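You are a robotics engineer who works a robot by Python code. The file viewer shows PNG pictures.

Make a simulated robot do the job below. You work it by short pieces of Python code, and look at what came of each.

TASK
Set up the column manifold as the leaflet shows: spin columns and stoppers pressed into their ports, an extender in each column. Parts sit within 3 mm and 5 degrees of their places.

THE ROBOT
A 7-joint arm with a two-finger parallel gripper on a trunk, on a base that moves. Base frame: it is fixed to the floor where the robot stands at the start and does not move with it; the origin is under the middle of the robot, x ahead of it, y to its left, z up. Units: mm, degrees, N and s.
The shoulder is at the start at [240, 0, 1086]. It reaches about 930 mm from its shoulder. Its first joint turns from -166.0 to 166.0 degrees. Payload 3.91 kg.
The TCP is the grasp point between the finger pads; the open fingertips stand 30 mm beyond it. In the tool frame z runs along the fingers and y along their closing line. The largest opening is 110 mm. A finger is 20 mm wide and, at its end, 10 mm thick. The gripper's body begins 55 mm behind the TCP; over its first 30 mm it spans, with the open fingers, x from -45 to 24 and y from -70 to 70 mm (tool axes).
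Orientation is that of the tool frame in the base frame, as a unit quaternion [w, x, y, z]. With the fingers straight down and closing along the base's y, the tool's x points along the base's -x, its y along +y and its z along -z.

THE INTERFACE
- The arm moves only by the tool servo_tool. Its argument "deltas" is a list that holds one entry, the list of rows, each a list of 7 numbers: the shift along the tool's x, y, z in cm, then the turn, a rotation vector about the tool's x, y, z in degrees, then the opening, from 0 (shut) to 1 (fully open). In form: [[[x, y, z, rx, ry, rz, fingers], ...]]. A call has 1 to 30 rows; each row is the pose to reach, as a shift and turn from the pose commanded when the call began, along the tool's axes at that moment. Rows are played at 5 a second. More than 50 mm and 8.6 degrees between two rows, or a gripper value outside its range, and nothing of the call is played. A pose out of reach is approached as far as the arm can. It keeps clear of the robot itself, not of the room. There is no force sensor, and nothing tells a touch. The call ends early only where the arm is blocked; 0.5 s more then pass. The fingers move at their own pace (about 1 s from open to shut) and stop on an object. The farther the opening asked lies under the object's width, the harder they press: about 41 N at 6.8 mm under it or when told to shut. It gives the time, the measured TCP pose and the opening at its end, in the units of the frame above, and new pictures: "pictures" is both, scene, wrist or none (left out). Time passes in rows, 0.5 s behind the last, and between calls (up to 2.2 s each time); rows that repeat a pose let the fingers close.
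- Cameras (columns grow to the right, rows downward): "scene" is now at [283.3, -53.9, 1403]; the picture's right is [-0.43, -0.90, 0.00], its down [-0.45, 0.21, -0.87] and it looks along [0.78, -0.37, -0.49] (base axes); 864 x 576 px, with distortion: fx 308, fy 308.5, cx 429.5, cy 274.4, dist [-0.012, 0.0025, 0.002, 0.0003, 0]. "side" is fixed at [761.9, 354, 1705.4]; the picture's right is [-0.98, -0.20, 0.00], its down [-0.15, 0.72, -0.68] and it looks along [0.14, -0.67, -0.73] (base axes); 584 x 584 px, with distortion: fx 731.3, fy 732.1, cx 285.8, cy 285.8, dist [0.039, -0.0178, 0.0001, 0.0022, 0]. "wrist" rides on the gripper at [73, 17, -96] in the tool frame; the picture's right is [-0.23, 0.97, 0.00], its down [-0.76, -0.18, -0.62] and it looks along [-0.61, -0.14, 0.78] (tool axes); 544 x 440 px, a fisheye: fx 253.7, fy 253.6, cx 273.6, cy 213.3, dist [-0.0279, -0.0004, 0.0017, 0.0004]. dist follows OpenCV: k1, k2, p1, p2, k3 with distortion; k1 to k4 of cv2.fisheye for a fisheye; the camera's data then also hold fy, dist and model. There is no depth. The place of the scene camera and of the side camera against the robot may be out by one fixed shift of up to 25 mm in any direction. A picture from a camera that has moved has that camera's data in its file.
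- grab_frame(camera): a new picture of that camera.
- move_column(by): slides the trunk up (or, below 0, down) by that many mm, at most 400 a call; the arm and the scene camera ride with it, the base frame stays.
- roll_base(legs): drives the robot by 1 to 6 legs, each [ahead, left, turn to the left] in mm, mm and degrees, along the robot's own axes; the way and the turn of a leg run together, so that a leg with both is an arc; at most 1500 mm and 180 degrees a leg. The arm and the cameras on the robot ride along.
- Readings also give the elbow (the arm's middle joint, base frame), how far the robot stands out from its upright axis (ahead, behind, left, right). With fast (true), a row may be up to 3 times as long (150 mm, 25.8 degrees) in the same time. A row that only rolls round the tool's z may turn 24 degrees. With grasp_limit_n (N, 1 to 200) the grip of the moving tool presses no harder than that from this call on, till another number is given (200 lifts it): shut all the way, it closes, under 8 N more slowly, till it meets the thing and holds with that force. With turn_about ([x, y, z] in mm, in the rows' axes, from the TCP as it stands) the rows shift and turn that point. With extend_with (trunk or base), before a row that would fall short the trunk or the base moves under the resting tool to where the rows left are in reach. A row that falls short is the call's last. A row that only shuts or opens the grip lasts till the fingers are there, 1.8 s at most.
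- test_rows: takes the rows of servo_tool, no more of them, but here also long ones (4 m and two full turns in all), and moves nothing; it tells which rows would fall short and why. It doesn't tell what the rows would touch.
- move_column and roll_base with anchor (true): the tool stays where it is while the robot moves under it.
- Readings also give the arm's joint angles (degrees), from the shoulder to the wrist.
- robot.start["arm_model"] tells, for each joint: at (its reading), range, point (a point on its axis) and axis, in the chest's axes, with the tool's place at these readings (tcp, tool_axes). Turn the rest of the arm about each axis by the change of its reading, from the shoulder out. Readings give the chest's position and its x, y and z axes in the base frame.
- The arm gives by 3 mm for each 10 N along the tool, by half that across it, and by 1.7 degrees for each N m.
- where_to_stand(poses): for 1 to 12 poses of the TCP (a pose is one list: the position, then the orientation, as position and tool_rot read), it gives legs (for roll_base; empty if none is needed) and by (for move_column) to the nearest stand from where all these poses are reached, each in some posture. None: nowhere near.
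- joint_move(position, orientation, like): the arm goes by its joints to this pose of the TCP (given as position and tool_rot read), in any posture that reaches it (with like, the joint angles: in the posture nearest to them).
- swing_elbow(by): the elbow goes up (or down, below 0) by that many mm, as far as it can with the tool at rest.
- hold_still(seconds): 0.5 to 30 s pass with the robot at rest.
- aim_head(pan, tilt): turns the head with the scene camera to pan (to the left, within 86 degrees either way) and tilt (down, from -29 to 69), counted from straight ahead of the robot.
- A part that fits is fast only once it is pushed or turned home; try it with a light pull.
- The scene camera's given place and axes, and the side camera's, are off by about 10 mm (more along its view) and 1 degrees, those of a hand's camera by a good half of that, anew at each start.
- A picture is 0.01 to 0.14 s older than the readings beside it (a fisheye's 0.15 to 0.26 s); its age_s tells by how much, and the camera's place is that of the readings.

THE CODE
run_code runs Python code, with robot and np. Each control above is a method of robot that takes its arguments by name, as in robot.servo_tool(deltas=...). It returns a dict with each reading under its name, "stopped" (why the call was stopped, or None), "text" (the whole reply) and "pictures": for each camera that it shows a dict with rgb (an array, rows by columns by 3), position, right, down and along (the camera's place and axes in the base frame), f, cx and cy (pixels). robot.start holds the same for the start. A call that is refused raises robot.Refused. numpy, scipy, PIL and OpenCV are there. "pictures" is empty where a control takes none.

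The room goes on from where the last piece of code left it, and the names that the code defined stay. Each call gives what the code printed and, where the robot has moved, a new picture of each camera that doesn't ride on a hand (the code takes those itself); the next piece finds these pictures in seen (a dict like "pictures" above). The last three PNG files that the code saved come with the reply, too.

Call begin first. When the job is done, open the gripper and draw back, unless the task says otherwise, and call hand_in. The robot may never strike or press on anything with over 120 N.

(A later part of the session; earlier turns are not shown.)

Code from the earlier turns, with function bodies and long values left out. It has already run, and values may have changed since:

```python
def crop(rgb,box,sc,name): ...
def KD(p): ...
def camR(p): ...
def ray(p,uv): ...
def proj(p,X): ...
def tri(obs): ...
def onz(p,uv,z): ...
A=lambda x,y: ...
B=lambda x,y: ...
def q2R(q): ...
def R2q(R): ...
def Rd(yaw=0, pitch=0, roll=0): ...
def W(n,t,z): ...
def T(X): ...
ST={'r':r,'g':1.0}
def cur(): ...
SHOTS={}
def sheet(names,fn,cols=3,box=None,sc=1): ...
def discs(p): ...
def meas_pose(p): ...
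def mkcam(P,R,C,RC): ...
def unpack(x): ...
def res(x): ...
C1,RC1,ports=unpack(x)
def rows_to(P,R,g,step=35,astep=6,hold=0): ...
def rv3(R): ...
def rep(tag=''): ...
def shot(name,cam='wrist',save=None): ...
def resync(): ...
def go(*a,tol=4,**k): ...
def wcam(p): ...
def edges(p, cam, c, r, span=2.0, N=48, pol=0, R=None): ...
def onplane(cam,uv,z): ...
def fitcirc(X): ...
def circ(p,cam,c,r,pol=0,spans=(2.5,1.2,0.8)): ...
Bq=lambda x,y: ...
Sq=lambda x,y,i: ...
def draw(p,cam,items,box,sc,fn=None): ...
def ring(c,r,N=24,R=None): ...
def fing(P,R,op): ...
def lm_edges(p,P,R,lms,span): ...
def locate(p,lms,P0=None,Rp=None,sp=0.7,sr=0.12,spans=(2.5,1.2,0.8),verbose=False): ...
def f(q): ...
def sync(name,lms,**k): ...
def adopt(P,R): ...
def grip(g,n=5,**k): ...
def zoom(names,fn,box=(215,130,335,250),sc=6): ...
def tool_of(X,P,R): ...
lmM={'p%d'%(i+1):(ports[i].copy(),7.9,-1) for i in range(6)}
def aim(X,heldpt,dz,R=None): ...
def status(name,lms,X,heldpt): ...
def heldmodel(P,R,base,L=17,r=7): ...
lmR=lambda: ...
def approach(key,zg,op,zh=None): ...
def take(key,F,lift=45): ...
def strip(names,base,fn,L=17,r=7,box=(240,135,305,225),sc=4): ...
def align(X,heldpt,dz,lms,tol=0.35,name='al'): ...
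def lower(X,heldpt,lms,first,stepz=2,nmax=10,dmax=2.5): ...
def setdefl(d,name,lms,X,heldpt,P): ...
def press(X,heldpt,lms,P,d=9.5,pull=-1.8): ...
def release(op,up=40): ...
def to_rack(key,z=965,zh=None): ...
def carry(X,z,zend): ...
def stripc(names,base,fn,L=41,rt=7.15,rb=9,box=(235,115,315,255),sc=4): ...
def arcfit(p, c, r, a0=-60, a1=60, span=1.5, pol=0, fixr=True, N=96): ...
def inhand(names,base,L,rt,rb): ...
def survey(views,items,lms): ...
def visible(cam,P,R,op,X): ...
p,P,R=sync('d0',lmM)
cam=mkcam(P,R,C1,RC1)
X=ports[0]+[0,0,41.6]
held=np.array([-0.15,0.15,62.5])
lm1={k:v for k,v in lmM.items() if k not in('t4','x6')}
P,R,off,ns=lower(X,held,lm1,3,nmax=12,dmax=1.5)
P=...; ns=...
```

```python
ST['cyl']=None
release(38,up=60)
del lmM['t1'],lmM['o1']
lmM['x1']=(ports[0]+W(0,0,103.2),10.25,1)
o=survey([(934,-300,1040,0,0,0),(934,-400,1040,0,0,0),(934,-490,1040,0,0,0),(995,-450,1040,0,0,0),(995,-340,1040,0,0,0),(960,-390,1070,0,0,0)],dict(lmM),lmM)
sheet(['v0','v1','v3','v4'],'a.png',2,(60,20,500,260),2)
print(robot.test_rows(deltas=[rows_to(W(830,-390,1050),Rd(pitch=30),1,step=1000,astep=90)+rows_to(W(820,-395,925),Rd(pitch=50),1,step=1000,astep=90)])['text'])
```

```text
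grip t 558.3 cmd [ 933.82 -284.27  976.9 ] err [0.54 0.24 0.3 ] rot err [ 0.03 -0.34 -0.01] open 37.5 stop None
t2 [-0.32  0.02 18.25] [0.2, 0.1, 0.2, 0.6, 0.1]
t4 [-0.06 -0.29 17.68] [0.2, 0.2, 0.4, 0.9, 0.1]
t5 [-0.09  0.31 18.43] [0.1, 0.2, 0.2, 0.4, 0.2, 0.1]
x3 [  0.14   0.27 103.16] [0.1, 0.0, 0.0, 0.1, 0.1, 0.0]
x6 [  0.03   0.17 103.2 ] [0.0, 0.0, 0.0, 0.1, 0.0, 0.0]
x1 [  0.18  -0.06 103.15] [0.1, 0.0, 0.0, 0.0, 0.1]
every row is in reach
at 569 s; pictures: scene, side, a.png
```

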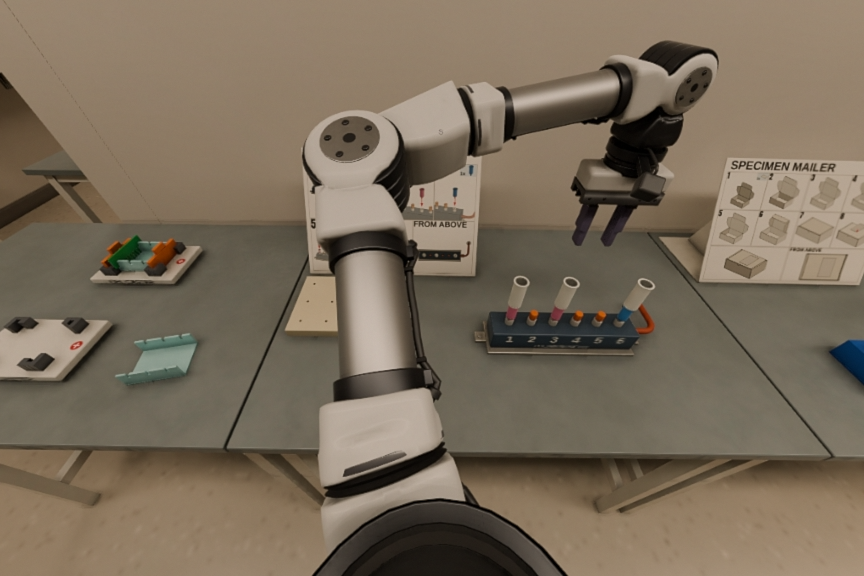

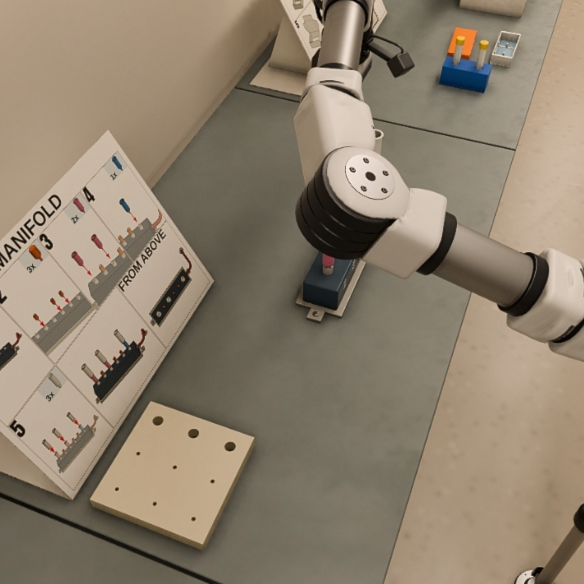

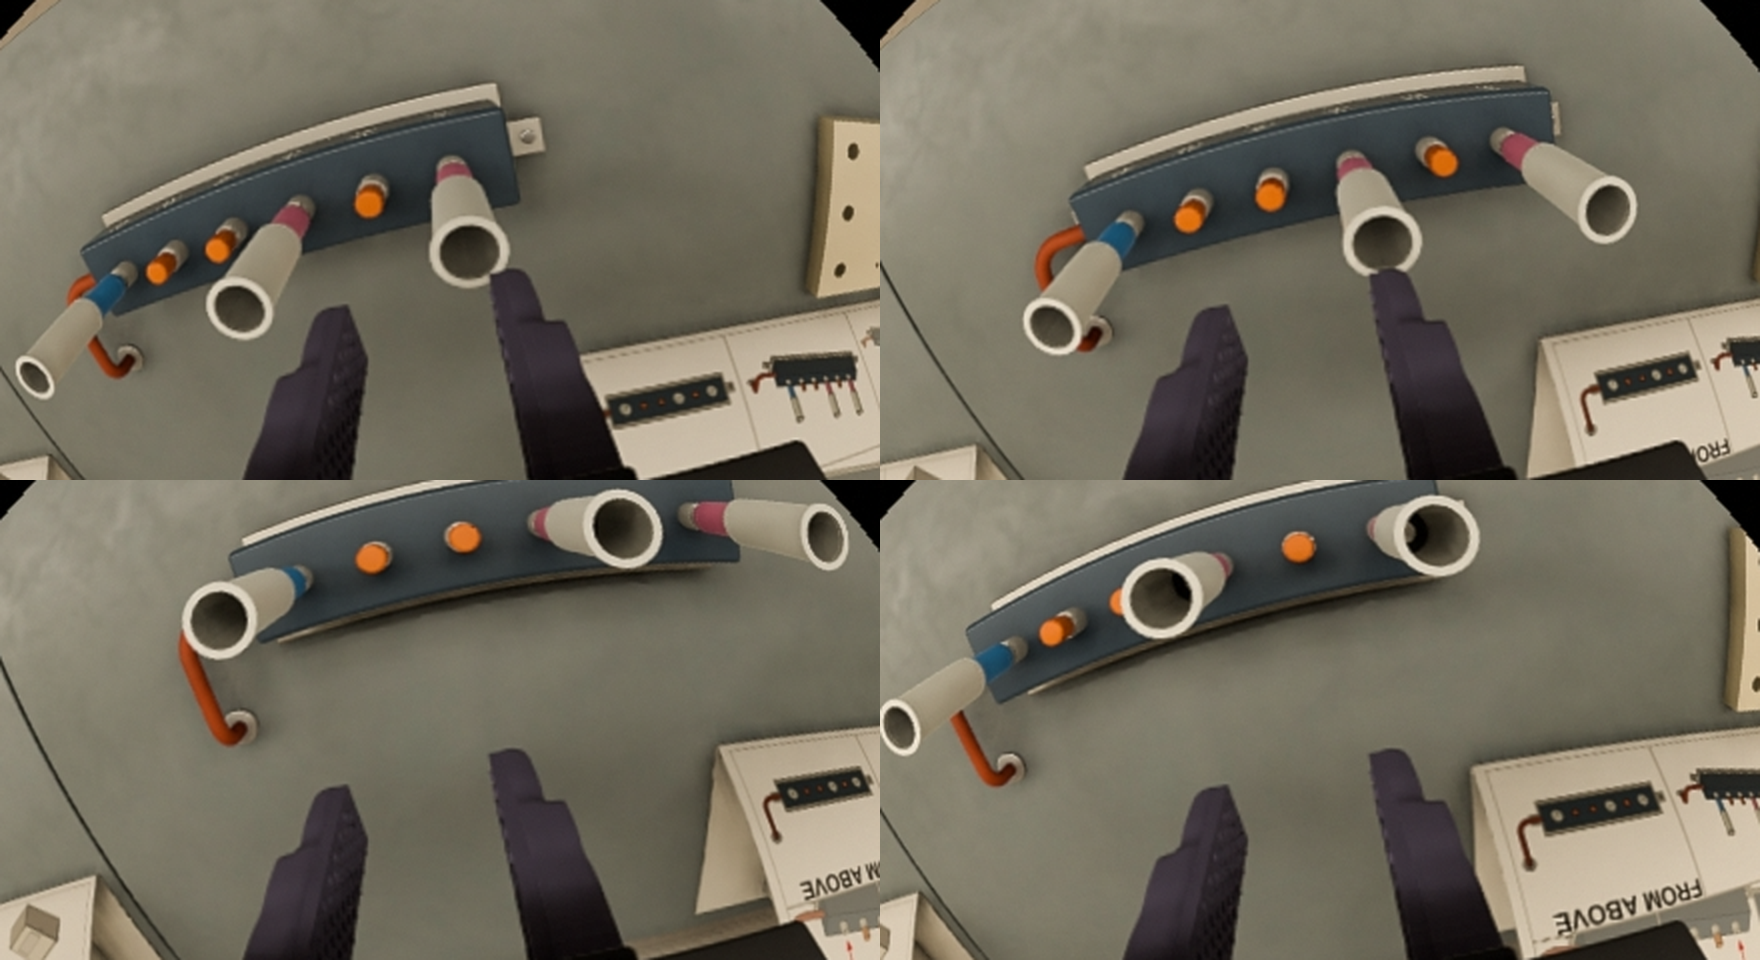

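```python
go(W(830,-390,1070),Rd(),g=1.0,hold=1)
go(W(830,-395,1040),Rd(pitch=45),hold=1)
go(W(840,-395,915),Rd(pitch=50),hold=4,step=20)
p=shot('front')
im=p['rgb'][::-1,::-1]
crop(im,(90,130,450,340),4.5,'a.png')
print(T(p['position']))
```

```text
t 570.8 cmd [ 830. -390. 1070.] err [ 0.24 -1.46  0.5 ] rot err [ 0.01 -0.11 -0.01] open 109.8 stop None
 t 572.9 cmd [ 830. -395. 1040.] err [-0.46 -0.45  0.2 ] rot err [ 0.02 -0.25  0.01] open 109.8 stop None
 t 575.1 cmd [ 840. -395.  915.] err [ 1.4  -0.86  0.2 ] rot err [0.07 0.17 0.25] open 109.8 stop None
[ 721.75 -378.57  921.4 ]
at 575 s; pictures: scene, side, a.png
```

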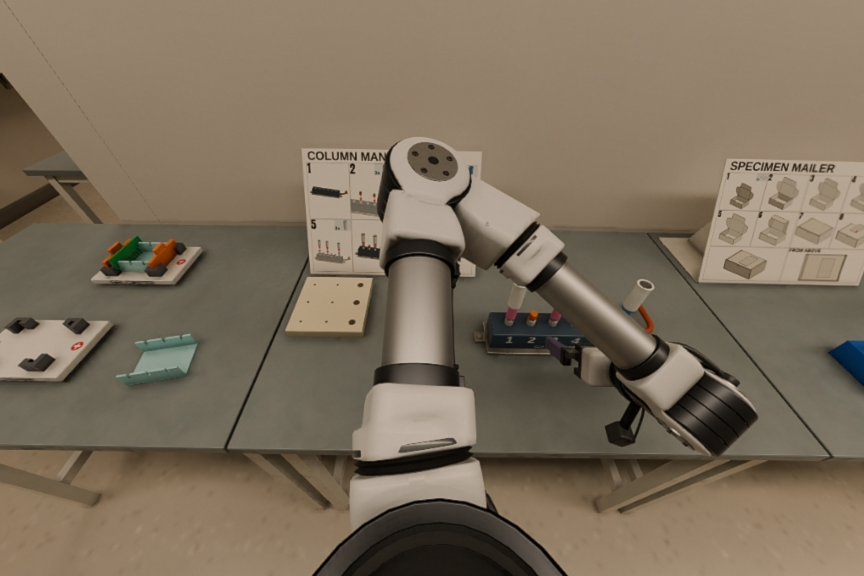

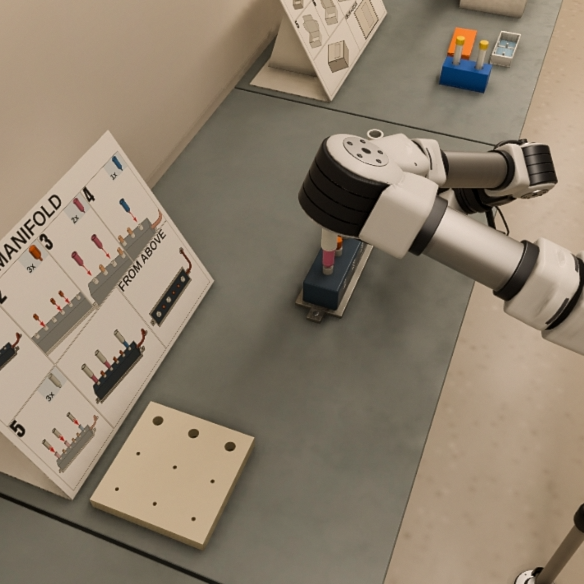

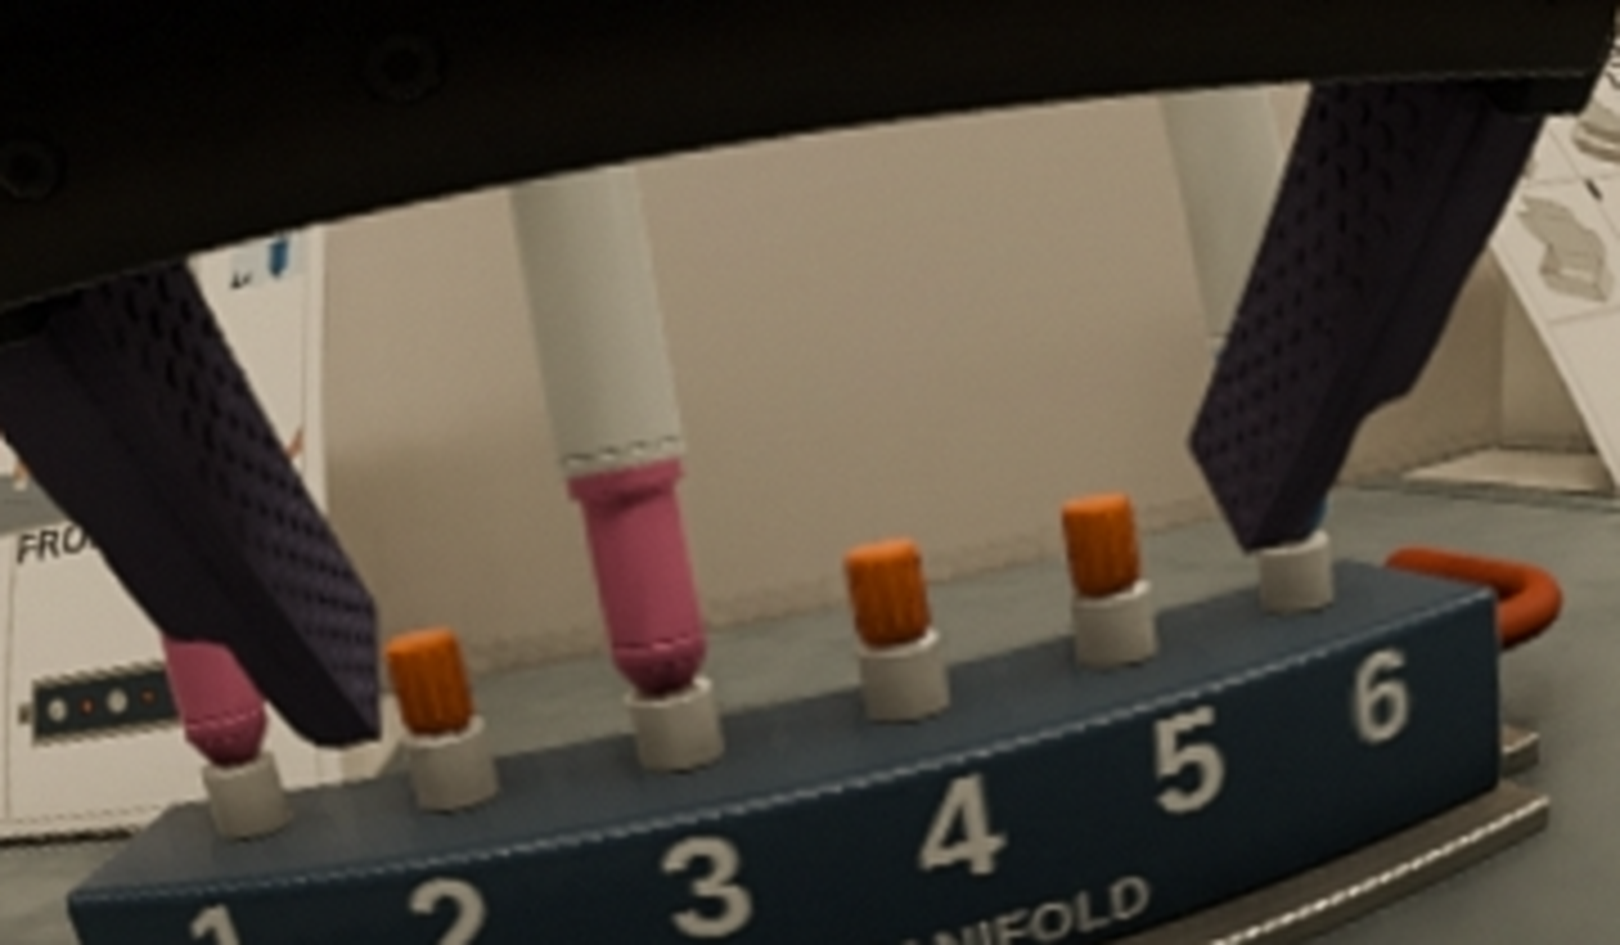

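```python
go(W(830,-395,1060),Rd(pitch=45),hold=0,step=25)
go(W(830,-350,1080),Rd(pitch=10),hold=0)
go(W(790,40,1080),Rd(),hold=3)
r=robot.hold_still(seconds=2)
p=shot('sc','scene'); crop(p['rgb'],(460,250,680,370),6,'a.png')
p=shot('sd','side'); crop(p['rgb'],(270,110,420,330),4,'b.png')
print(r['text'])
```

```text
t 576.7 cmd [ 830. -395. 1060.] err [ 0.74 -0.34 -0.2 ] rot err [-0.24  0.24 -0.07] open 109.8 stop None
 t 578.4 cmd [ 830. -350. 1080.] err [-0.45 -3.18  0.1 ] rot err [ 0.13 -0.24 -0.27] open 109.8 stop None
 t 581.5 cmd [ 790.   40. 1080.] err [ 1.68 -0.28  0.9 ] rot err [-0.21 -0.25 -0.01] open 109.8 stop None
clock: 583.5
position: [786.3, -101.3, 1080.8]
tool_rot: [0.002, 0.089, 0.996, -0.002]
opening: 109.8
joint angles: [-100.5, 105.5, 59.7, 127.3, 58.6, 102.7, 145.5]
elbow: [514.4, 127.4, 1185.5]
trunk travel left (down, up): [-586.0, 96.0]
robot x, y, heading: [252.8, -176.1, -9.8]
stands out: [561.0, 340.0, 418.0, 340.0]
chest position: [390.5, -201.2, 1073.0]
chest axes: [[0.9844, -0.1759, 0.0], [0.1759, 0.9844, 0.0], [0.0, 0.0, 1.0]]
head pan, tilt: [0.1, 45.0]
at 584 s; pictures: scene, side, a.png, b.png
```

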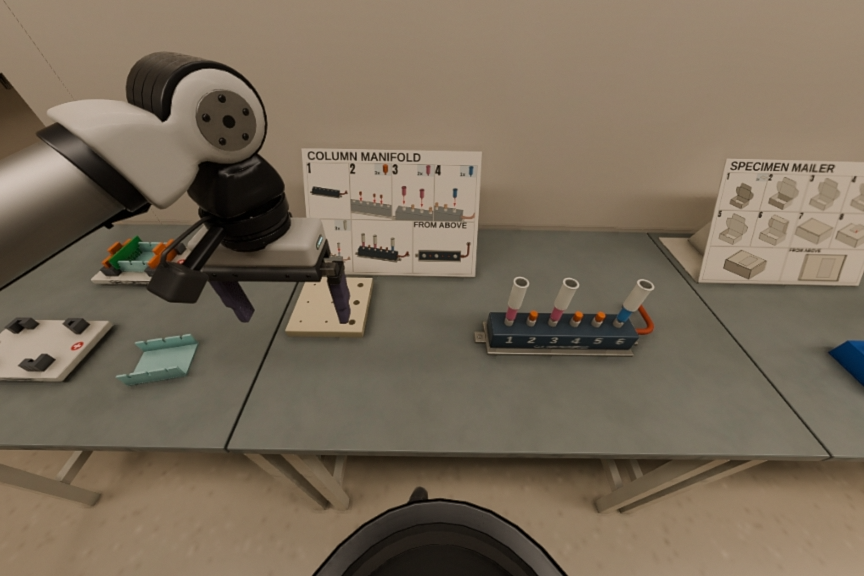

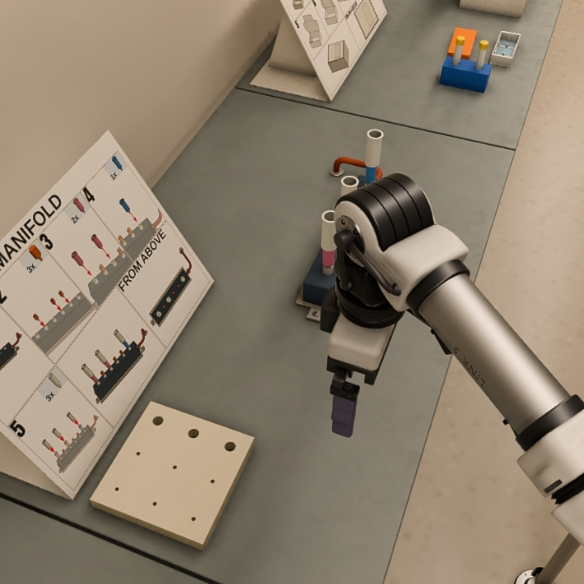

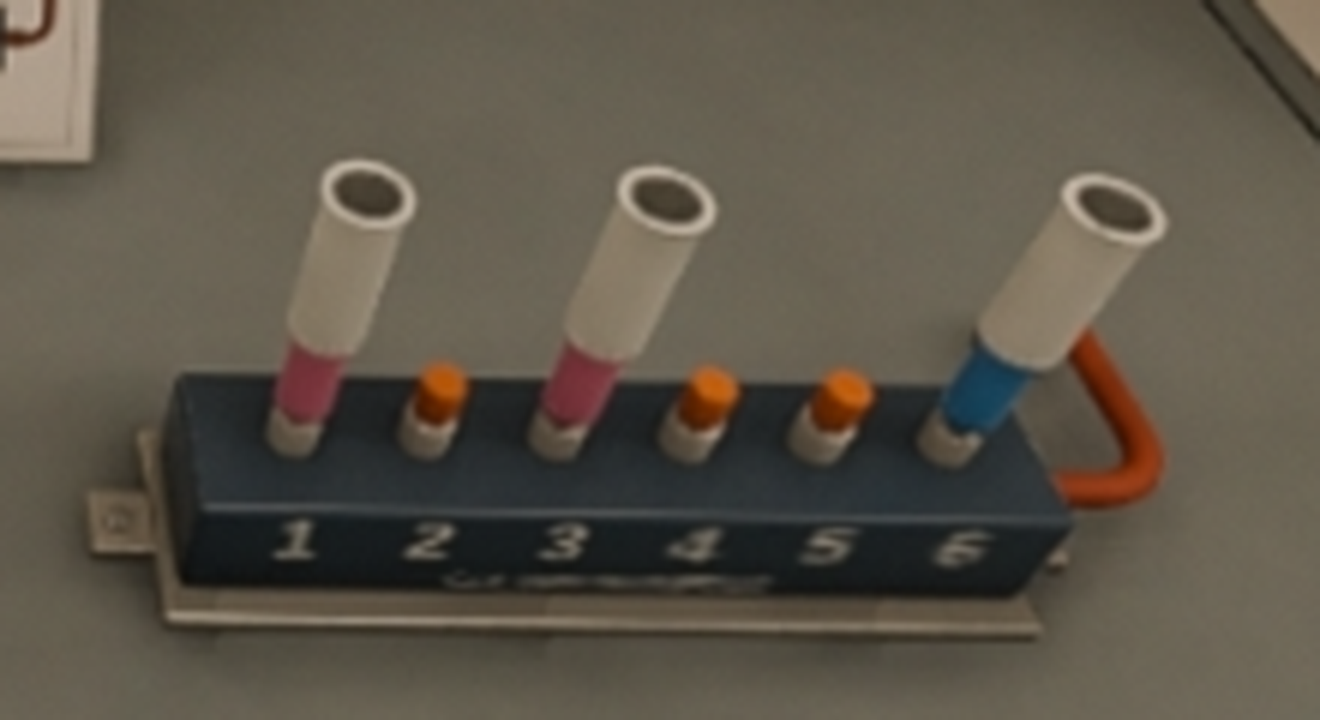

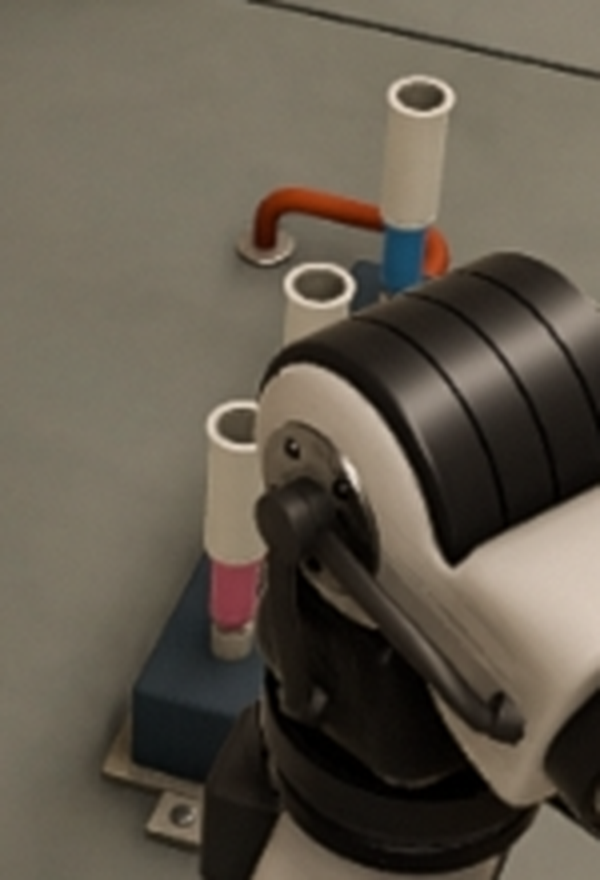

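Request:
hand_in()

```text
Handed in.
```

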